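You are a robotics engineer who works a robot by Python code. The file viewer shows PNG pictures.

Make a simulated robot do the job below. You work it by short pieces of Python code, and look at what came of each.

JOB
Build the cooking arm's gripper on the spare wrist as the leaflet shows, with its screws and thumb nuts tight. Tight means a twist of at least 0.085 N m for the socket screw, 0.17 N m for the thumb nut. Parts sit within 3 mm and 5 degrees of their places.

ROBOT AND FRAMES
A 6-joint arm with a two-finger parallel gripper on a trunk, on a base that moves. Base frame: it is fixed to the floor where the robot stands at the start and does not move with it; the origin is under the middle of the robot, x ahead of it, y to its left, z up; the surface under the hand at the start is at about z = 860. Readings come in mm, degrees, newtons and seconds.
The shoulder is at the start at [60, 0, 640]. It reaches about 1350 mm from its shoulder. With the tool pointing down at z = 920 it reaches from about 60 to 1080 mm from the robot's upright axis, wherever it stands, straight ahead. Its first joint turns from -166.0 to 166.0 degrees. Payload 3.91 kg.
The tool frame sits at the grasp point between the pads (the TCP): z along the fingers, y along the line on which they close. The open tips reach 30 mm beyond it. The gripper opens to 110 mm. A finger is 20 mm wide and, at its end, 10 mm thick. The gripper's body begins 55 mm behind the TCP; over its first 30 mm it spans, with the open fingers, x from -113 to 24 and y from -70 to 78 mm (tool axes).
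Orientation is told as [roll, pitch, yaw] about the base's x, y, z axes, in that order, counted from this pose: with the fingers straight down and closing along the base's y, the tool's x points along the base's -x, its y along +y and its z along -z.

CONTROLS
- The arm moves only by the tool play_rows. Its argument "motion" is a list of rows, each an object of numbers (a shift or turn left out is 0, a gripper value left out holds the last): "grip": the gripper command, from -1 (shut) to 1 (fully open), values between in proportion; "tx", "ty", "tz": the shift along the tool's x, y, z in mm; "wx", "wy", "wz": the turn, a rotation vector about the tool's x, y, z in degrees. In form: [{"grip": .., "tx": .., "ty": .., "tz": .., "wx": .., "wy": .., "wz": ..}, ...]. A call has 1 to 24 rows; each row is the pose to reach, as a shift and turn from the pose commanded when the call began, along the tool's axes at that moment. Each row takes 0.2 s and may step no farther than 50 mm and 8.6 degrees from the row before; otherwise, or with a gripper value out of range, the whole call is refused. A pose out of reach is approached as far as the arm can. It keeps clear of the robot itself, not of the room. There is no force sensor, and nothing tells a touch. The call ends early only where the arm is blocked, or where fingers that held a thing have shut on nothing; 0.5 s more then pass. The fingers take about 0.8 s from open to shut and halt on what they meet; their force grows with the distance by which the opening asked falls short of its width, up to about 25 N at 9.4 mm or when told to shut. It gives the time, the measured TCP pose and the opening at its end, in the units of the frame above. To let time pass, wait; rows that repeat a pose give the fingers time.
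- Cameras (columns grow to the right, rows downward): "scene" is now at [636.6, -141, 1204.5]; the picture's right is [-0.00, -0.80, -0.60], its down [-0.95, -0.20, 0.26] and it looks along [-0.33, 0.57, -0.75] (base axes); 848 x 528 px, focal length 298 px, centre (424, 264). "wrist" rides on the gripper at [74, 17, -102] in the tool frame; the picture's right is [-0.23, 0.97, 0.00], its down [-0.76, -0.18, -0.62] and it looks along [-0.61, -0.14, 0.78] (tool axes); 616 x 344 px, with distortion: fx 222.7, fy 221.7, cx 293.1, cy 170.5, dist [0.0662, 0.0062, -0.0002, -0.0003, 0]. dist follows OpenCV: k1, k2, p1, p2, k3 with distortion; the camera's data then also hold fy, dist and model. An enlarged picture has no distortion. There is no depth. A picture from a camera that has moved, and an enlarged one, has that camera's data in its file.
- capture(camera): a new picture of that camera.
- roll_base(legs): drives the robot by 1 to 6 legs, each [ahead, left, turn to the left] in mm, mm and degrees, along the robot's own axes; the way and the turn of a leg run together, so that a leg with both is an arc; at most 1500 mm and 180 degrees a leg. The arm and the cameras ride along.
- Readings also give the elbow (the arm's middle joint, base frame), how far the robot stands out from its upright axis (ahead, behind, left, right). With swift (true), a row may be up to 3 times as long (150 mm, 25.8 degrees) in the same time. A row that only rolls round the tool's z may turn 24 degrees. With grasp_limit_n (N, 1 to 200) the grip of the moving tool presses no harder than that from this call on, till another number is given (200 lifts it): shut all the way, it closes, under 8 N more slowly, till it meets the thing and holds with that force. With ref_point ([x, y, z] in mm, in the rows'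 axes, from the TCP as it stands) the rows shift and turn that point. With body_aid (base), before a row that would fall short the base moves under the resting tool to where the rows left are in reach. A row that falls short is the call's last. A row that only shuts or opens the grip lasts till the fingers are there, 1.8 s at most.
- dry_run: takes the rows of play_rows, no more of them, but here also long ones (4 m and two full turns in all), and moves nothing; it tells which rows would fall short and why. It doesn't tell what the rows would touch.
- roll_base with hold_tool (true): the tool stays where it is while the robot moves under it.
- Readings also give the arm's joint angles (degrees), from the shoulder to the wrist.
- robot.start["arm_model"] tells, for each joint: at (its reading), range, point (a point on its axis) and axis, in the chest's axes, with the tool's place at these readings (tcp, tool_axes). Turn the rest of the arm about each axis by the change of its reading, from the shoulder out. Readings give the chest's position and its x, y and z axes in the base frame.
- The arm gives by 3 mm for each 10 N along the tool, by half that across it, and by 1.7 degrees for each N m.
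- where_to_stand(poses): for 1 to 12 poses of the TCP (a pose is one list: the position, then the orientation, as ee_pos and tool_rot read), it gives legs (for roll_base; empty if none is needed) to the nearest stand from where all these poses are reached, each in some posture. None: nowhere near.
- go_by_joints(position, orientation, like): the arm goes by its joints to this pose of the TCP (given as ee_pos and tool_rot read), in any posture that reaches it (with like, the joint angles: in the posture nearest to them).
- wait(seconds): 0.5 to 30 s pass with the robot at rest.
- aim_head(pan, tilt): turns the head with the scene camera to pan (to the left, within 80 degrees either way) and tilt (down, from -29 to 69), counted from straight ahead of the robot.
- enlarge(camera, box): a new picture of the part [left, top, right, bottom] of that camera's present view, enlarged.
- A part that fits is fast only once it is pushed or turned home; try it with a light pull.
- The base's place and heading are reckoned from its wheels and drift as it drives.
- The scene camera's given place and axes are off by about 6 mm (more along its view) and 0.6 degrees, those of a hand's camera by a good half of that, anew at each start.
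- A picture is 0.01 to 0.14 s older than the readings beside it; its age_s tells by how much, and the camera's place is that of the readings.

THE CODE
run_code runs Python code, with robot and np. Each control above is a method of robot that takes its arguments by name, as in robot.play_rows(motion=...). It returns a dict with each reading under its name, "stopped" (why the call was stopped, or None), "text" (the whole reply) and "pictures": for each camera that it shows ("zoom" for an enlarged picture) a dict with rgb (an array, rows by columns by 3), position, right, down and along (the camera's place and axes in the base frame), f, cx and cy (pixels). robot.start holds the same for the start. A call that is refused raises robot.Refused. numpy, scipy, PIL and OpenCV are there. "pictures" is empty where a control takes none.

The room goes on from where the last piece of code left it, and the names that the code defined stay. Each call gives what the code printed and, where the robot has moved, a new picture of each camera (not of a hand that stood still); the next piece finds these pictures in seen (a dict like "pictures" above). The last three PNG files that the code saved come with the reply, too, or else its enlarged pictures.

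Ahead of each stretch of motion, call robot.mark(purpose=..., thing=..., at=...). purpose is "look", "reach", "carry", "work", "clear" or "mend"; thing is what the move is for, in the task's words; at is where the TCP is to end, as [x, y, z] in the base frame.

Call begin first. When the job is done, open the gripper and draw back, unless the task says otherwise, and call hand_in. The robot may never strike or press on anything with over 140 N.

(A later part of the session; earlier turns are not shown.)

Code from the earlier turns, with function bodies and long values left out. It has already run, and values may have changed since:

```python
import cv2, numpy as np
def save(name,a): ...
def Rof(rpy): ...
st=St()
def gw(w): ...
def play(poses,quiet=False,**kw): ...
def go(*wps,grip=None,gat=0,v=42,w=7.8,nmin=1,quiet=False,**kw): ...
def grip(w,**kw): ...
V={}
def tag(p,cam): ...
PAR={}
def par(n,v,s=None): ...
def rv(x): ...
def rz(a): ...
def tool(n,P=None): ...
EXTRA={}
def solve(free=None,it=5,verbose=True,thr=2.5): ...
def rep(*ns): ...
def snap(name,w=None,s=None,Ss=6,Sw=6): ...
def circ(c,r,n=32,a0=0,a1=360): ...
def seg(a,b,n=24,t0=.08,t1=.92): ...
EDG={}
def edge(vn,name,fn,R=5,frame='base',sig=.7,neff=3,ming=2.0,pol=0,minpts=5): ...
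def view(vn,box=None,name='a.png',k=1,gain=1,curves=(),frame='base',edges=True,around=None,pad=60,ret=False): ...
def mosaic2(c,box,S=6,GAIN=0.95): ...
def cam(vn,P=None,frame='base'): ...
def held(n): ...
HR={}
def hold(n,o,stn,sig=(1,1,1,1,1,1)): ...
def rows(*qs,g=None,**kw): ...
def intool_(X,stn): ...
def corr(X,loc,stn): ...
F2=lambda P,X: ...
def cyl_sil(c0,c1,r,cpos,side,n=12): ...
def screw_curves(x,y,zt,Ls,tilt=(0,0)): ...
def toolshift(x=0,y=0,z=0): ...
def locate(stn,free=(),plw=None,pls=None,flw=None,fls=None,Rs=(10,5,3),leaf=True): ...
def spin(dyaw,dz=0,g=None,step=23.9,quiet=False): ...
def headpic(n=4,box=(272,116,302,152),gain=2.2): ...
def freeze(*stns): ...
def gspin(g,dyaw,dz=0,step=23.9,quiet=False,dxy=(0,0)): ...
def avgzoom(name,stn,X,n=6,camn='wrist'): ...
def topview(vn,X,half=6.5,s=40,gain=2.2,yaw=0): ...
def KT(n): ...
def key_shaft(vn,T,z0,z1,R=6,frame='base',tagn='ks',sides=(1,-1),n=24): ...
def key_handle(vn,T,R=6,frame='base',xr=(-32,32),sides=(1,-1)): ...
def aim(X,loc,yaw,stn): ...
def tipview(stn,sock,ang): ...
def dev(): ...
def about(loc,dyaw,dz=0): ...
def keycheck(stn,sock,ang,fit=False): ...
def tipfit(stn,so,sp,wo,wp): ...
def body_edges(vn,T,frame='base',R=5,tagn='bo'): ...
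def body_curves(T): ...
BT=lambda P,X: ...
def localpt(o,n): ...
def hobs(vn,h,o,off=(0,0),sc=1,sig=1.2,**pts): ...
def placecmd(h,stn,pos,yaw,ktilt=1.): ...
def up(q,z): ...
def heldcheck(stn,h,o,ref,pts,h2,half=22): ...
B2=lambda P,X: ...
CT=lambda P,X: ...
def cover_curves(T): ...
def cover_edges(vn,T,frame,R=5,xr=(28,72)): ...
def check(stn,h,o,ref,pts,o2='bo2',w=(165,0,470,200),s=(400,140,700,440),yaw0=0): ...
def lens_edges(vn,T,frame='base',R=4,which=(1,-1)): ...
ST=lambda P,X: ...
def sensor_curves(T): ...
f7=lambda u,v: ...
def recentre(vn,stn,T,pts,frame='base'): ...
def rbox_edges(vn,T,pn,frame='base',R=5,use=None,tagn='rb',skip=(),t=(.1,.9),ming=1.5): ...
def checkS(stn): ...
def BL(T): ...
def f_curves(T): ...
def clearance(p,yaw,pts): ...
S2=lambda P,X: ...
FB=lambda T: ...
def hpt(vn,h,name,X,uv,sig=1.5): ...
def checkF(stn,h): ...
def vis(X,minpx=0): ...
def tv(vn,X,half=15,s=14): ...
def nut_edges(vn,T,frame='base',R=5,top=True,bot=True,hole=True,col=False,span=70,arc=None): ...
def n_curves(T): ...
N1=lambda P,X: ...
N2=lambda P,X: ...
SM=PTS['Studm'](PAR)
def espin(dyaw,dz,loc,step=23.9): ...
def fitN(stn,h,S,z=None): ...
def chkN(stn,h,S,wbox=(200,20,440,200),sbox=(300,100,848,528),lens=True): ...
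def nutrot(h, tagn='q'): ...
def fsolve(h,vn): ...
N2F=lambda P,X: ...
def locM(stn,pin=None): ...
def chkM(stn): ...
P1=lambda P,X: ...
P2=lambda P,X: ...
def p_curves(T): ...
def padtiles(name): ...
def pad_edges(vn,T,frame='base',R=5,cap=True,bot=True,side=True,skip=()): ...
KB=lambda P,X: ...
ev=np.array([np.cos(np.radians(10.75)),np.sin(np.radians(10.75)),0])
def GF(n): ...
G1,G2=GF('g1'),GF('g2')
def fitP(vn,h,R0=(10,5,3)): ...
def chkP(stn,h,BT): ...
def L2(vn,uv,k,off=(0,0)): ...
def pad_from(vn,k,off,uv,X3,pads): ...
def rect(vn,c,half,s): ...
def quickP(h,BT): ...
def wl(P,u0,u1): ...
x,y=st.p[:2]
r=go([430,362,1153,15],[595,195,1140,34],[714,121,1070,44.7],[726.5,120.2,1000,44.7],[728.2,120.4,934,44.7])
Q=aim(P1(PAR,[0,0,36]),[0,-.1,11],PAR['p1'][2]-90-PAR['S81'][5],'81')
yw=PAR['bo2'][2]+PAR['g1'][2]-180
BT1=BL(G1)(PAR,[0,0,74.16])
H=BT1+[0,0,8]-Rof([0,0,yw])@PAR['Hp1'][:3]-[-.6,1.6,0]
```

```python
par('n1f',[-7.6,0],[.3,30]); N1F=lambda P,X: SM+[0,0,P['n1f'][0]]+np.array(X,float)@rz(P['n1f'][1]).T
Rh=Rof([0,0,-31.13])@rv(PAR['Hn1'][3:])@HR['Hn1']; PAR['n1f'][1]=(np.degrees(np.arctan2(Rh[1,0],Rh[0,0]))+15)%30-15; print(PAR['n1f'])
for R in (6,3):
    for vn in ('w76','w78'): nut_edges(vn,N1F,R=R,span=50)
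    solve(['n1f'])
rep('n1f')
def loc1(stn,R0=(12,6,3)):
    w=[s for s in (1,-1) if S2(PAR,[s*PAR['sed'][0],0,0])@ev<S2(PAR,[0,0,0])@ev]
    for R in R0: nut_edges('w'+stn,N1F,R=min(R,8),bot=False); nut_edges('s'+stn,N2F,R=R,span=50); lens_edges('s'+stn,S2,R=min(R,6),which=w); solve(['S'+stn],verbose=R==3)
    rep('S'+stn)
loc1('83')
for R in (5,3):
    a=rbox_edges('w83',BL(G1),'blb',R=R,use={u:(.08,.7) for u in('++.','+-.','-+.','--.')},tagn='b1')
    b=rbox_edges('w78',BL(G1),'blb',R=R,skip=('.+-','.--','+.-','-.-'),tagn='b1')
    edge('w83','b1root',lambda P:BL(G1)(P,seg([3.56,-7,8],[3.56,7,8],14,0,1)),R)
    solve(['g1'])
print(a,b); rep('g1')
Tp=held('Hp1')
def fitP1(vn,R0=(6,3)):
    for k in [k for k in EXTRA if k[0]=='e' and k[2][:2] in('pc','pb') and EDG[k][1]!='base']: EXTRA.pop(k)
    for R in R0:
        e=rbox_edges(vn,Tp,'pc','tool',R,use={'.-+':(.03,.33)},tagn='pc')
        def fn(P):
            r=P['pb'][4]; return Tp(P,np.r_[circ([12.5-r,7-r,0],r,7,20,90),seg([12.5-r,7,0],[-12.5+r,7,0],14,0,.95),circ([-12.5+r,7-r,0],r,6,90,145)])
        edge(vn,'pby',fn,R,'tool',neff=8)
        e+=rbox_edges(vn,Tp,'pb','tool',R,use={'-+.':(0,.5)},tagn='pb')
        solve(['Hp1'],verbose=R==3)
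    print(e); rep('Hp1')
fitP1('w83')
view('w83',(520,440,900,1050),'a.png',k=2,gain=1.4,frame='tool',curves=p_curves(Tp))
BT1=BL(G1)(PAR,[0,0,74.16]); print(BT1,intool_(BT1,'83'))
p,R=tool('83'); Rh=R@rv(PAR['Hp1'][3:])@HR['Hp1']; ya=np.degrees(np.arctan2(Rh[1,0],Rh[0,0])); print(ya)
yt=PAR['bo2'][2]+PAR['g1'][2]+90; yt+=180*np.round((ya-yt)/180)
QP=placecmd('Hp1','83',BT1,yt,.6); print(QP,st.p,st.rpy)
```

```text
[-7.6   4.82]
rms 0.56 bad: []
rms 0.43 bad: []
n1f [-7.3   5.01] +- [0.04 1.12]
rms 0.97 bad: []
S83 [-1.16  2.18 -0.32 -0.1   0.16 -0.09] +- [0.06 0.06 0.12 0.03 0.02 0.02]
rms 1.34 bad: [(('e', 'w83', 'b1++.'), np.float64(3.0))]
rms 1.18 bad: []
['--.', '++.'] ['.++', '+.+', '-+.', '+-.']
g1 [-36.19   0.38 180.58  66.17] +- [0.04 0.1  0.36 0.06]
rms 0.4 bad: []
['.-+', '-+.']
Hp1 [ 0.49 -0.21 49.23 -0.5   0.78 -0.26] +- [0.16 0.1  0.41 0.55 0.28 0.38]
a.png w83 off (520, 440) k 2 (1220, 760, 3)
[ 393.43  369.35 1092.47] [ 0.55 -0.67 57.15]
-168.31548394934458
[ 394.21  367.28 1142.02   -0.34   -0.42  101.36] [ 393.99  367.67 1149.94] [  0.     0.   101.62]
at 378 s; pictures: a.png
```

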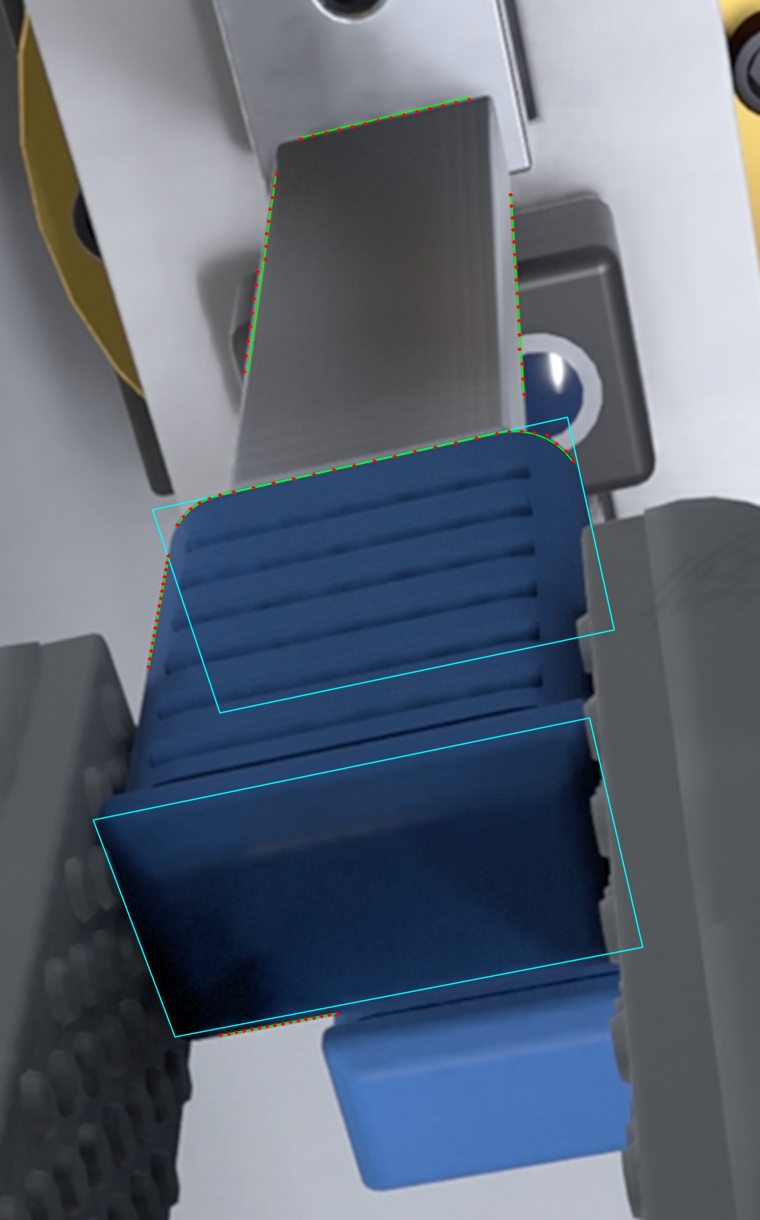

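```python
QP=placecmd('Hp1','83',BT1,yt,.3); freeze('83'); print(QP)
rows(*[up(QP,z) for z in (5,2.5,1,-.5,-2,-3.5,-5,-5)]); d=dev(); print(d)
assert d[2]<1.3
robot.mark(purpose='work',thing='pad',at=[float(QP[0]),float(QP[1]),float(QP[2]-30)])
rows(*[up(QP,z) for z in (-11,-17,-23,-27,-30,-33,-35,-35,-35)])
snap('84',w=(170,0,410,190),s=(600,200,848,528),Ss=3); locate('84'); loc1('84')
par('Hp1',PAR['Hp1'],(.3,.3,.5,.7,.7,1)); fitP1('w84'); s=intool_(BT1,'84'); print('depth',PAR['Hp1'][2]-s[2],s); freeze('84')
p,R=tool('84'); print('pad top',p+R@Tp(PAR,[0,0,36]))
view('w84',(400,100,1000,1100),'a.png',k=1.1,gain=1.4,frame='tool',curves=p_curves(Tp))
```

```text
[ 394.32  367.48 1142.02   -0.17   -0.21  101.36]
t 379.7 pos [393.5, 368.4, 1136.4] rot [-0.2, -0.1, 101.4] w 24.4 j6 -53.5 | cmd [ 394.32  367.48 1137.02] [ -0.17  -0.21 101.36] d [-0.82  0.92 -0.62] 
[-1.06  1.17 -1.03 -0.13 -0.09  0.14]
t 381.6 pos [394.2, 368.9, 1109.4] rot [-0.3, -0.2, 101.5] w 24.4 j6 -53.6 | cmd [ 394.32  367.48 1107.02] [ -0.17  -0.21 101.36] d [-0.12  1.42  2.38] 
station 84 [-0.64  1.84  2.92 -0.02 -0.16  0.18]
rms 0.24 bad: []
S84 [-0.92  2.05  2.78  0.01 -0.12  0.21] +- [0.22 0.22 0.22 0.05 0.05 0.04]
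rms 0.62 bad: []
S84 [-1.3   2.32  2.78 -0.04 -0.19  0.13] +- [0.05 0.05 0.19 0.03 0.03 0.03]
rms 0.28 bad: []
['.-+', '-+.']
Hp1 [ 0.57 -0.17 49.1  -0.61  0.8  -0.23] +- [0.14 0.09 0.35 0.46 0.25 0.35]
depth 31.776861420138374 [ 0.57 -0.2  17.32]
pad top [ 393.61  369.78 1096.7 ]
a.png w84 off (400, 100) k 1.1 (1100, 660, 3)
at 382 s; pictures: scene, wrist, a.png
```

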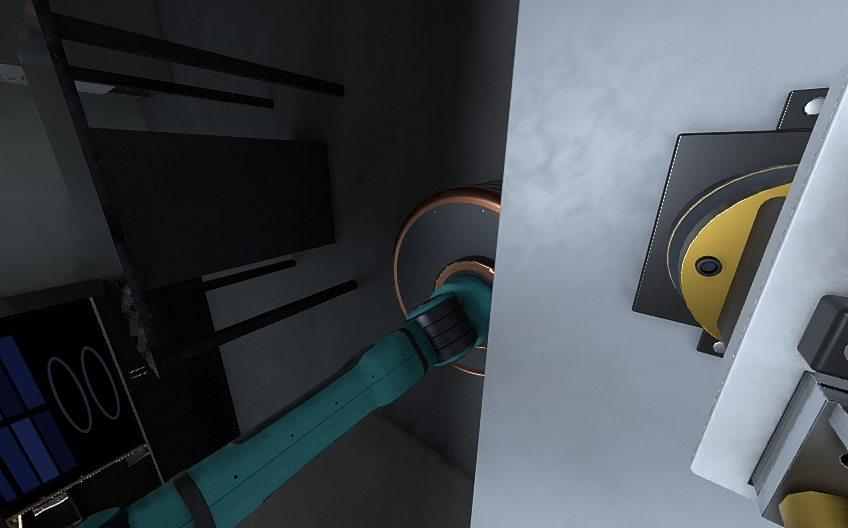

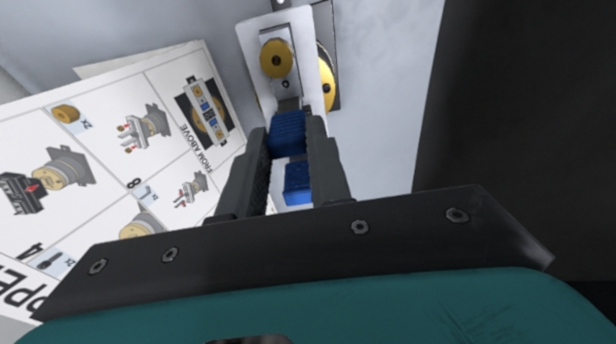

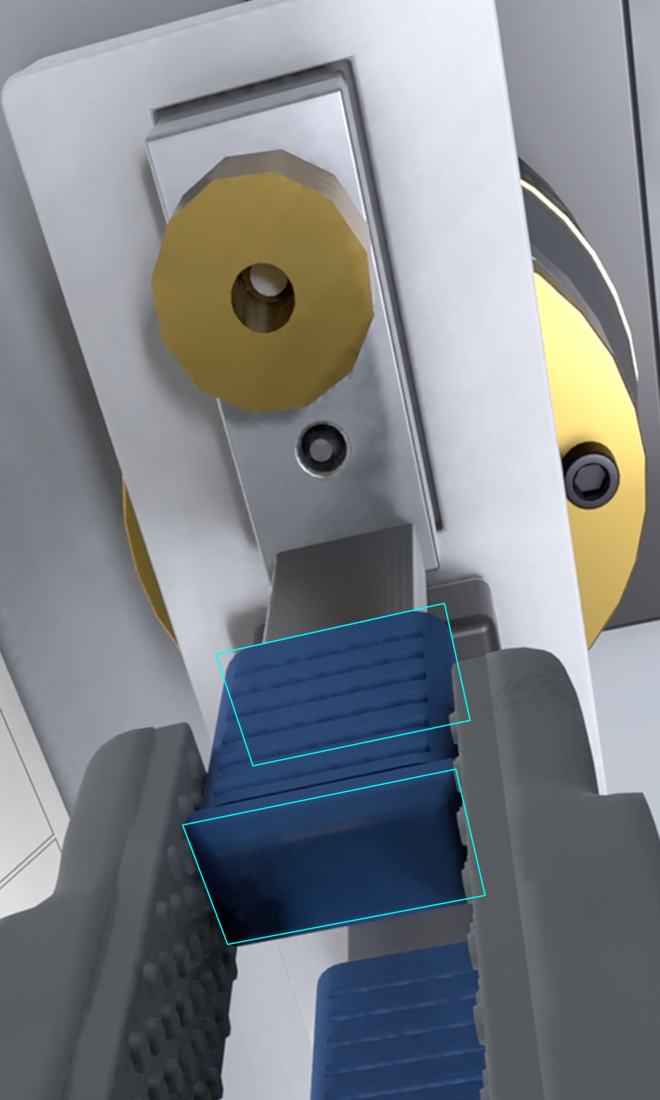

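```python
V['w84b']=tag(mosaic2('wrist',(240,130,350,220),6),'wrist'); V['w84b']['stn']='84'
def PF(g,n): return lambda P,X:np.array(B2(P,(np.array(X,float)@rz(90).T+[P['blx'][0],0,0])@rz(P[g][2]).T+[P[g][0],P[g][1],0]))+[0,0,P[n][0]-36-B2(P,[0,0,0])[2]]
def padz(vn,g,feat,R0=(12,5,3)):
    out={}
    for f,arg in feat:
        par('pz',[1097.3],3); T=PF(g,'pz')
        for R in R0:
            for k in [k for k in EXTRA if k[0]=='e' and k[2][:2]=='pz']: EXTRA.pop(k)
            cp=cam(vn)['position']; O_=T(PAR,[0,0,0]); Rm=np.array([T(PAR,e)-O_ for e in np.eye(3)]).T; cl=Rm.T@(cp-O_)
            if f=='by': s=np.sign(cl[1]); edge(vn,'pzb',lambda P:T(P,seg([-8*s,7*s,0],[8*s,7*s,0],14,*arg)),R)
            if f=='bx': s=np.sign(cl[0]); edge(vn,'pzb',lambda P:T(P,seg([12.5*s,-3,0],[12.5*s,3,0],14,0,1)),R)
            if f=='cap': rbox_edges(vn,T,'pc',R=R,use=arg,tagn='pz')
            solve(['pz'],verbose=False)
        out[f]=PAR['pz'][0].round(2)
    print(vn,g,out); return view(vn,around=T(PAR,[0,0,18]),pad=240,curves=p_curves(T),gain=1.4,ret=True)
T=[padz('w84','g1',[('by',(0,1)),('cap',{'.++':(.2,.8),'.-+':(.2,.8)})]),
padz('w84b','g2',[('by',(0,.8))]),
padz('w83','g2',[('cap',{'.++':(.35,.65),'.-+':(.35,.65)})]),
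padz('w79','g2',[('bx',None),('cap',{'-.+':(.3,.7),'+.+':(.3,.7)})]),
padz('w205','g2',[('bx',None),('cap',{'-.+':(.3,.7),'+.+':(.3,.7)})])]
def padto(im,s=500): t=np.zeros((s,s,3),np.uint8); im=im[:s,:s]; t[:im.shape[0],:im.shape[1]]=im; return t
save('a.png',np.hstack([padto(t) for t in T[:4]]))
```

```text
w84 g1 {'by': np.float64(1096.92), 'cap': np.float64(1097.24)}
w84b g2 {'by': np.float64(1097.04)}
w83 g2 {'cap': np.float64(1097.59)}
w79 g2 {'bx': np.float64(1097.14), 'cap': np.float64(1097.52)}
w205 g2 {'bx': np.float64(1097.13), 'cap': np.float64(1097.54)}
at 382 s; pictures: a.png
```

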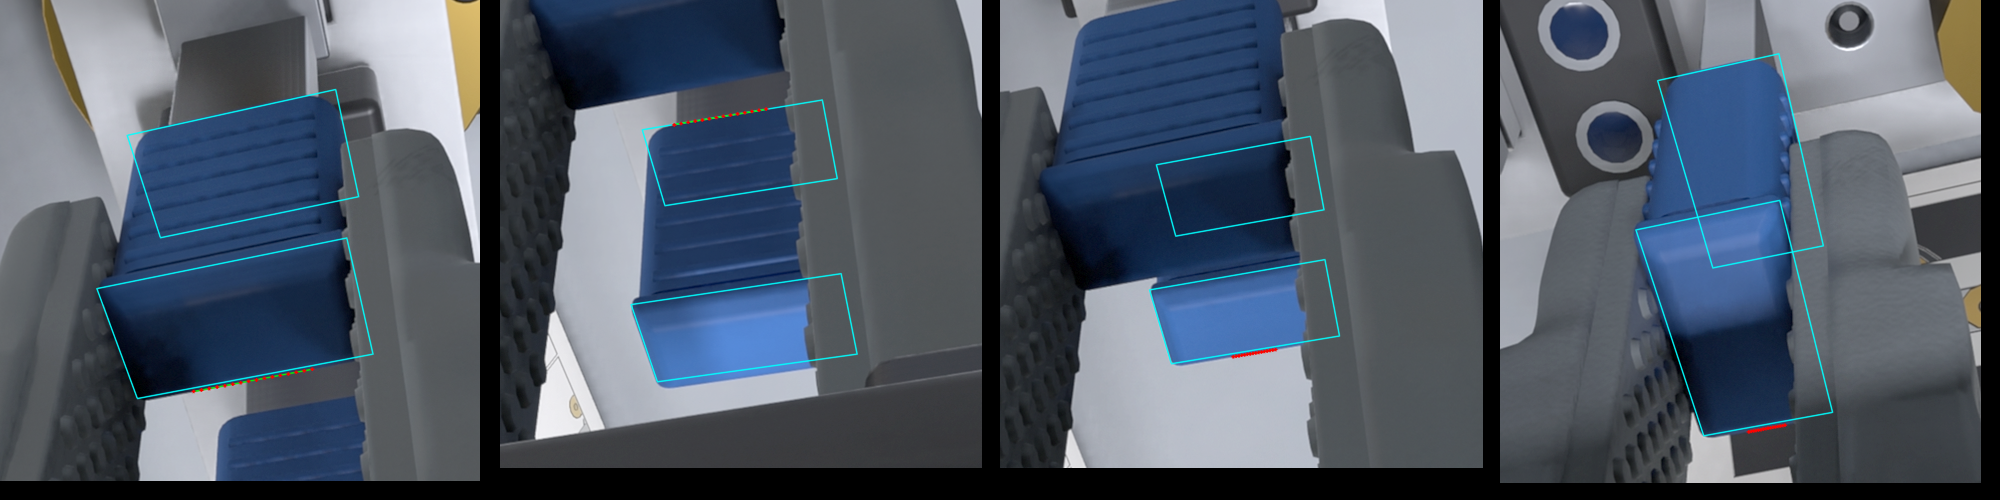

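```python
z0=tool('84')[0][2]-QP[2]; print(z0)
rows(*[up(QP,z) for z in (z0-.5,z0+1.3,z0+1.3,z0+1.3)])
snap('85',w=(170,0,410,190),s=(600,200,848,528),Ss=3); locate('85'); loc1('85'); print('rise',tool('85')[0][2]-tool('84')[0][2]); freeze('85')
save('a.png',padz('w85','g1',[('by',(0,1)),('cap',{'.++':(.2,.8),'.-+':(.2,.8)})]))
```

```text
-32.22093381216564
t 382.5 pos [394.3, 369.0, 1109.4] rot [-0.3, -0.2, 101.5] w 24.4 j6 -53.5 | cmd [ 394.32  367.48 1111.1 ] [ -0.17  -0.21 101.36] d [-0.02  1.52 -1.7 ] 
station 85 [-0.58  1.93 -1.17 -0.03 -0.16  0.18]
rms 0.24 bad: []
S85 [-0.89  2.09 -1.3  -0.01 -0.11  0.21] +- [0.22 0.22 0.22 0.05 0.05 0.04]
rms 0.63 bad: []
S85 [-1.28  2.33 -1.3  -0.05 -0.18  0.14] +- [0.05 0.05 0.19 0.03 0.03 0.03]
rise -0.002964100383906043
w85 g1 {'by': np.float64(1096.93), 'cap': np.float64(1097.25)}
at 383 s; pictures: scene, wrist, a.png
```

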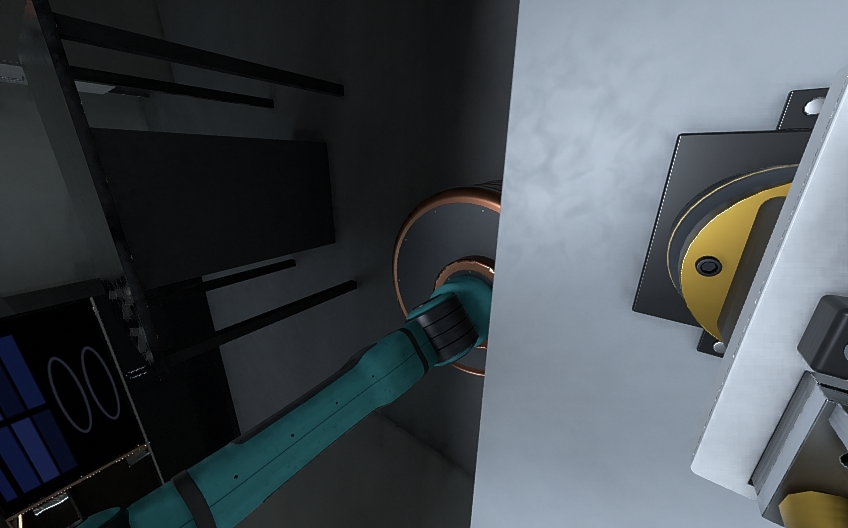

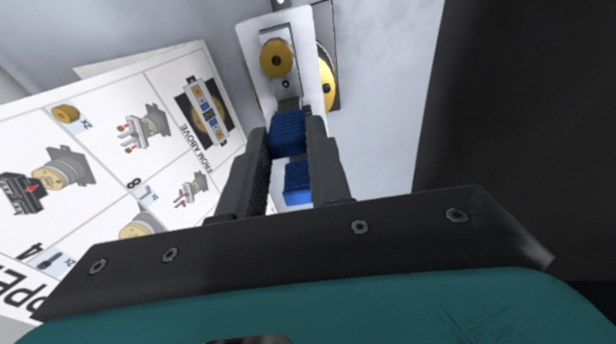

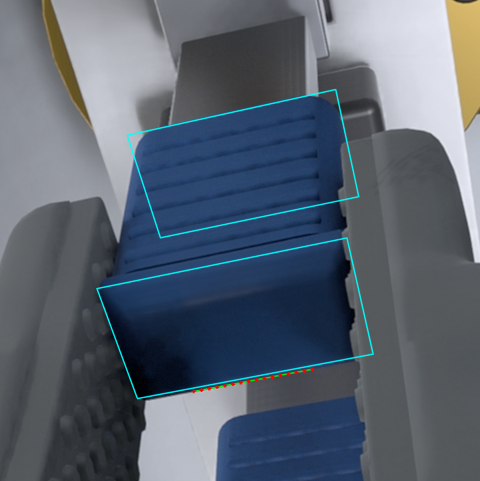

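```python
x,y=st.p[:2]
robot.mark(purpose='clear',thing='pad',at=[402.,330.,1230.])
play([(st.p,st.rpy,gw(45))],quiet=True)
go([x,y,1155,101.36],[402,330,1230,101.36],grip=110)
snap('86',w=(170,30,420,220),s=(500,100,848,528),Ss=3); locate('86')
view('w86',None,'a.png',gain=1.2,edges=False)
for n in ('co','cod','coo','bd','se2','sed','fl2','bo2','bo2z'): rep(n)
```

```text
t 384.7 pos [402.4, 331.7, 1229.1] rot [-0.1, 0.0, 101.6] w 109.7 j6 -57.3 | cmd [ 402.  330. 1230.] [  0.     0.   101.36] d [ 0.4  1.7 -0.9] 
station 86 [-0.46  1.59 -0.73  0.09 -0.08  0.2 ]
rms 0.28 bad: []
S86 [-0.37  1.88 -0.61  0.17 -0.11  0.2 ] +- [0.26 0.23 0.26 0.04 0.04 0.04]
a.png w86 off (0, 0) k 1 (1140, 1500, 3)
co [290.27 575.11  90.05] +- [0.18 0.13 0.07]
cod [72.68 17.28 11.75  6.74 11.74 12.73] +- [0.11 0.08 0.07 0.08 0.1  0.23]
coo [79.5  28.46] +- [0.4  0.13]
bd [75.95 25.03 30.   55.79] +- [0.08 0.03 0.19 0.14]
se2 [-0.06 -0.12 89.96 47.3 ] +- [0.1  0.11 0.3  0.14]
sed [ 7.99 27.44] +- [0.03 0.04]
fl2 [390.08 390.49 100.72] +- [0.17 0.17 0.94]
bo2 [389.86 390.79 100.84] +- [0.09 0.08 0.08]
bo2z [92.16] +- [0.17]
at 385 s; pictures: scene, wrist, a.png
```

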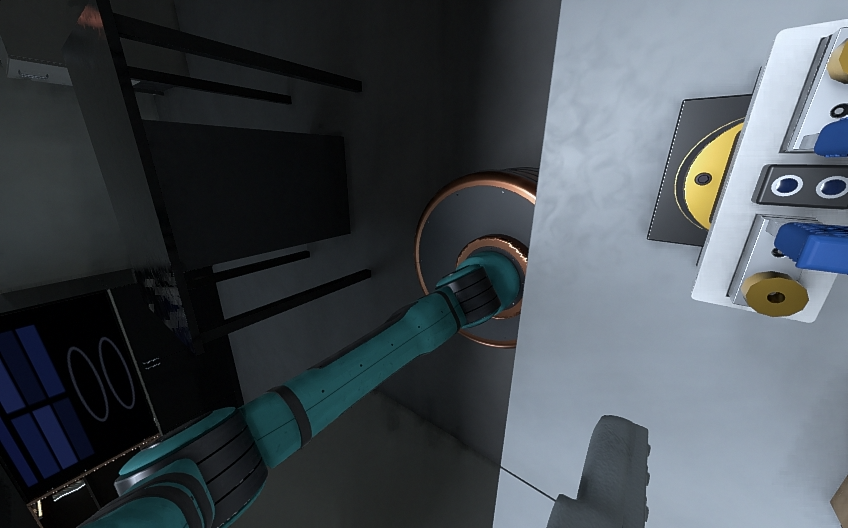

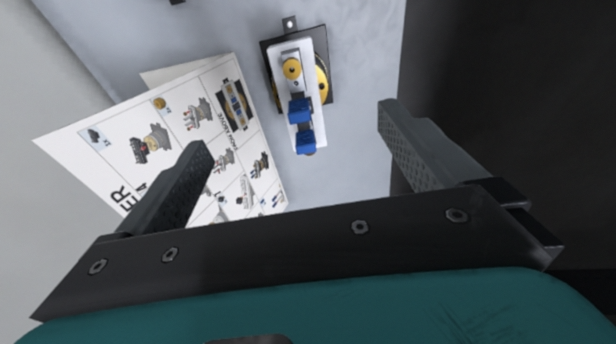

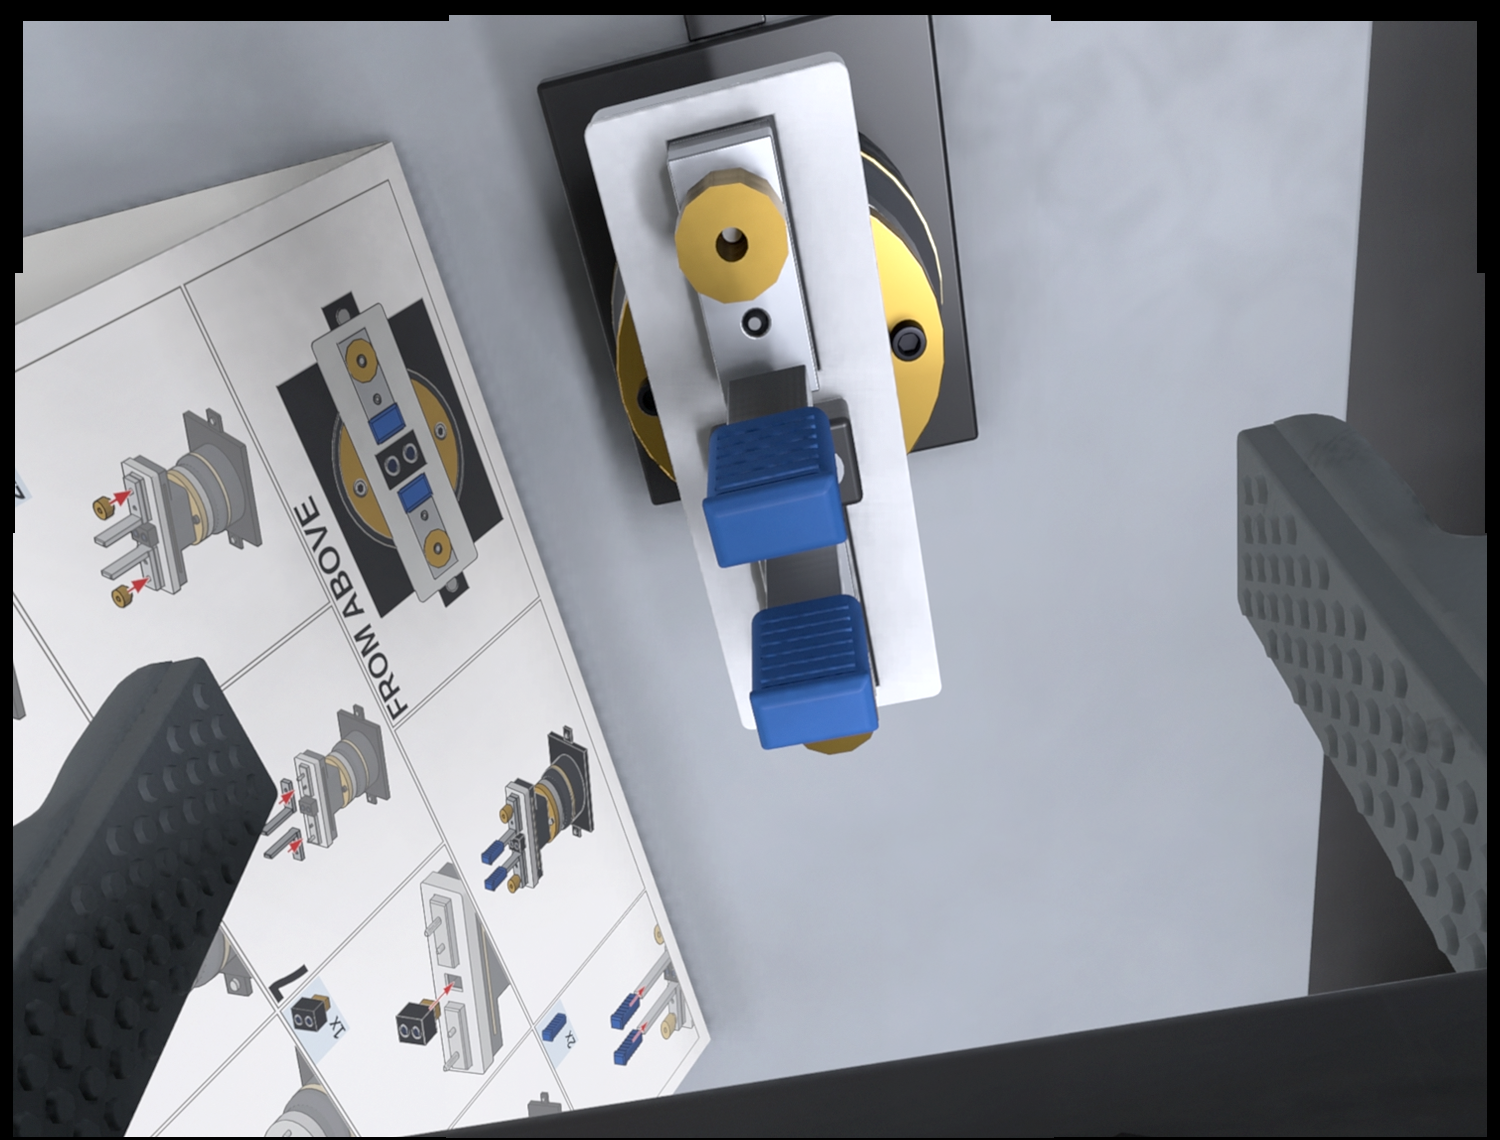

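```python
n1,n2=PAR['n1f'].copy(),PAR['n2f'].copy()
for R in (8,4,3):
    nut_edges('w86',N1F,R=R,bot=False); nut_edges('s86',N1F,R=R,bot=False); lens_edges('s86',S2,R=min(R,5)); solve(['S86'],verbose=R==3)
rep('S86')
padz('w86','g1',[('by',(0,1)),('cap',{'.++':(.2,.8),'.-+':(.2,.8)})]); padz('w86','g2',[('by',(0,1)),('cap',{'.++':(.2,.8),'.-+':(.2,.8)})])
par('cvf',[0,0,0,58.8],[1,1,1,2]); par('cvb',[79.5,28.5,-13,0,1.],.02)
CV=lambda P,X:B2(P,np.array(X,float)@rz(P['cvf'][2]).T+[P['cvf'][0],P['cvf'][1],P['cvf'][3]])
for R in (8,4,3):
    for vn in ('w86','s86','w76','s76','s69','w60'): rbox_edges(vn,CV,'cvb',R=R,use=('.++','.-+','+.+','-.+'),tagn='cv')
    solve(['cvf'],verbose=False)
rep('cvf')
par('pz',[1097.2],3)
view('s86',(400,0,1044,750),'a.png',k=1.5,edges=False,curves=[CV(PAR,[[a*79.5,b*28.5,0] for a,b in((1,1),(-1,1),(-1,-1),(1,-1),(1,1))])]+n_curves(N1F)[:1]+p_curves(PF('g1','pz')))
```

```text
rms 0.72 bad: []
S86 [-0.71  2.03 -0.18  0.12 -0.13  0.16] +- [0.09 0.1  0.11 0.03 0.03 0.02]
w86 g1 {'by': np.float64(1097.12), 'cap': np.float64(1097.88)}
w86 g2 {'by': np.float64(1097.31), 'cap': np.float64(1097.88)}
cvf [-0.45  0.29  0.09 59.31] +- [0.03 0.03 0.04 0.08]
a.png s86 off (400, 0) k 1.5 (1125, 966, 3)
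at 385 s; pictures: a.png
```

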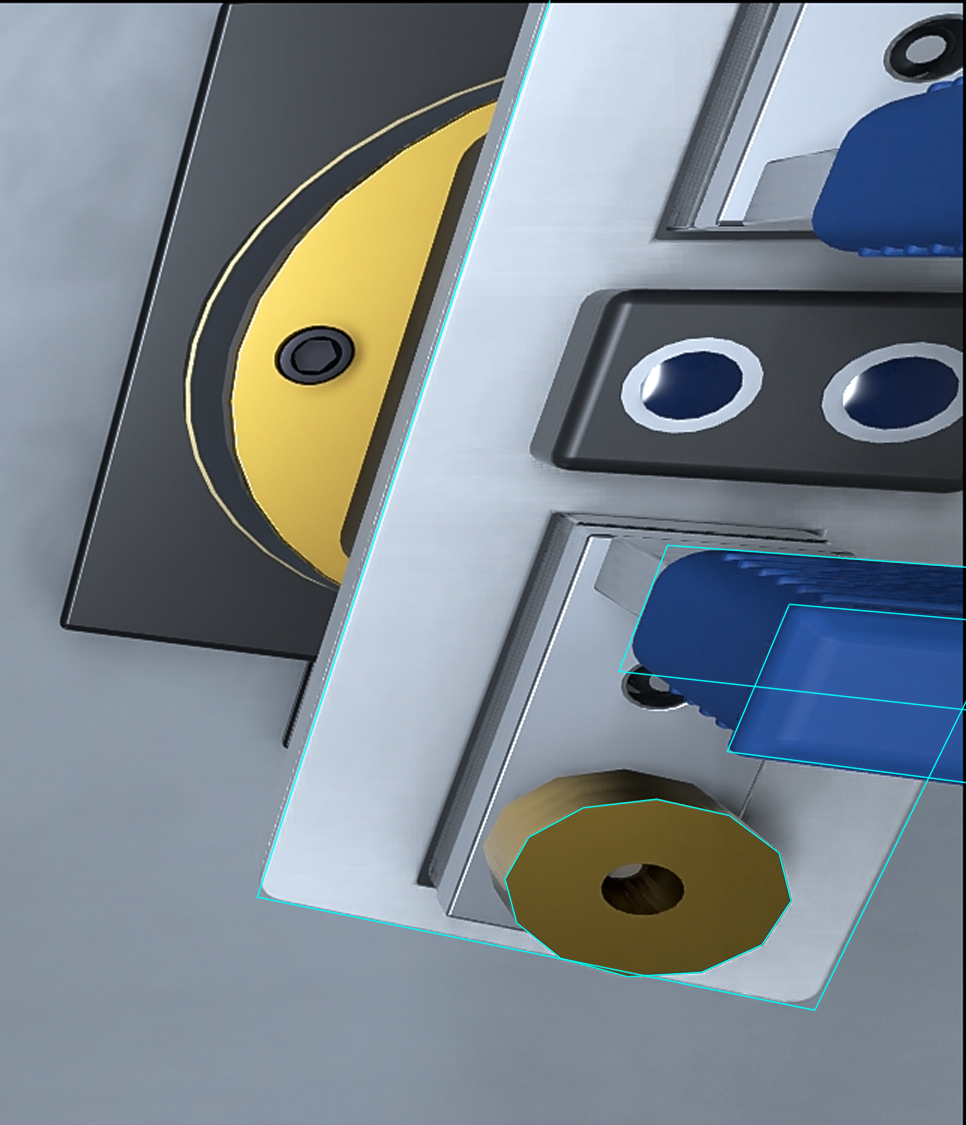

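Request:
hand_in()

```text
Handed in.
```

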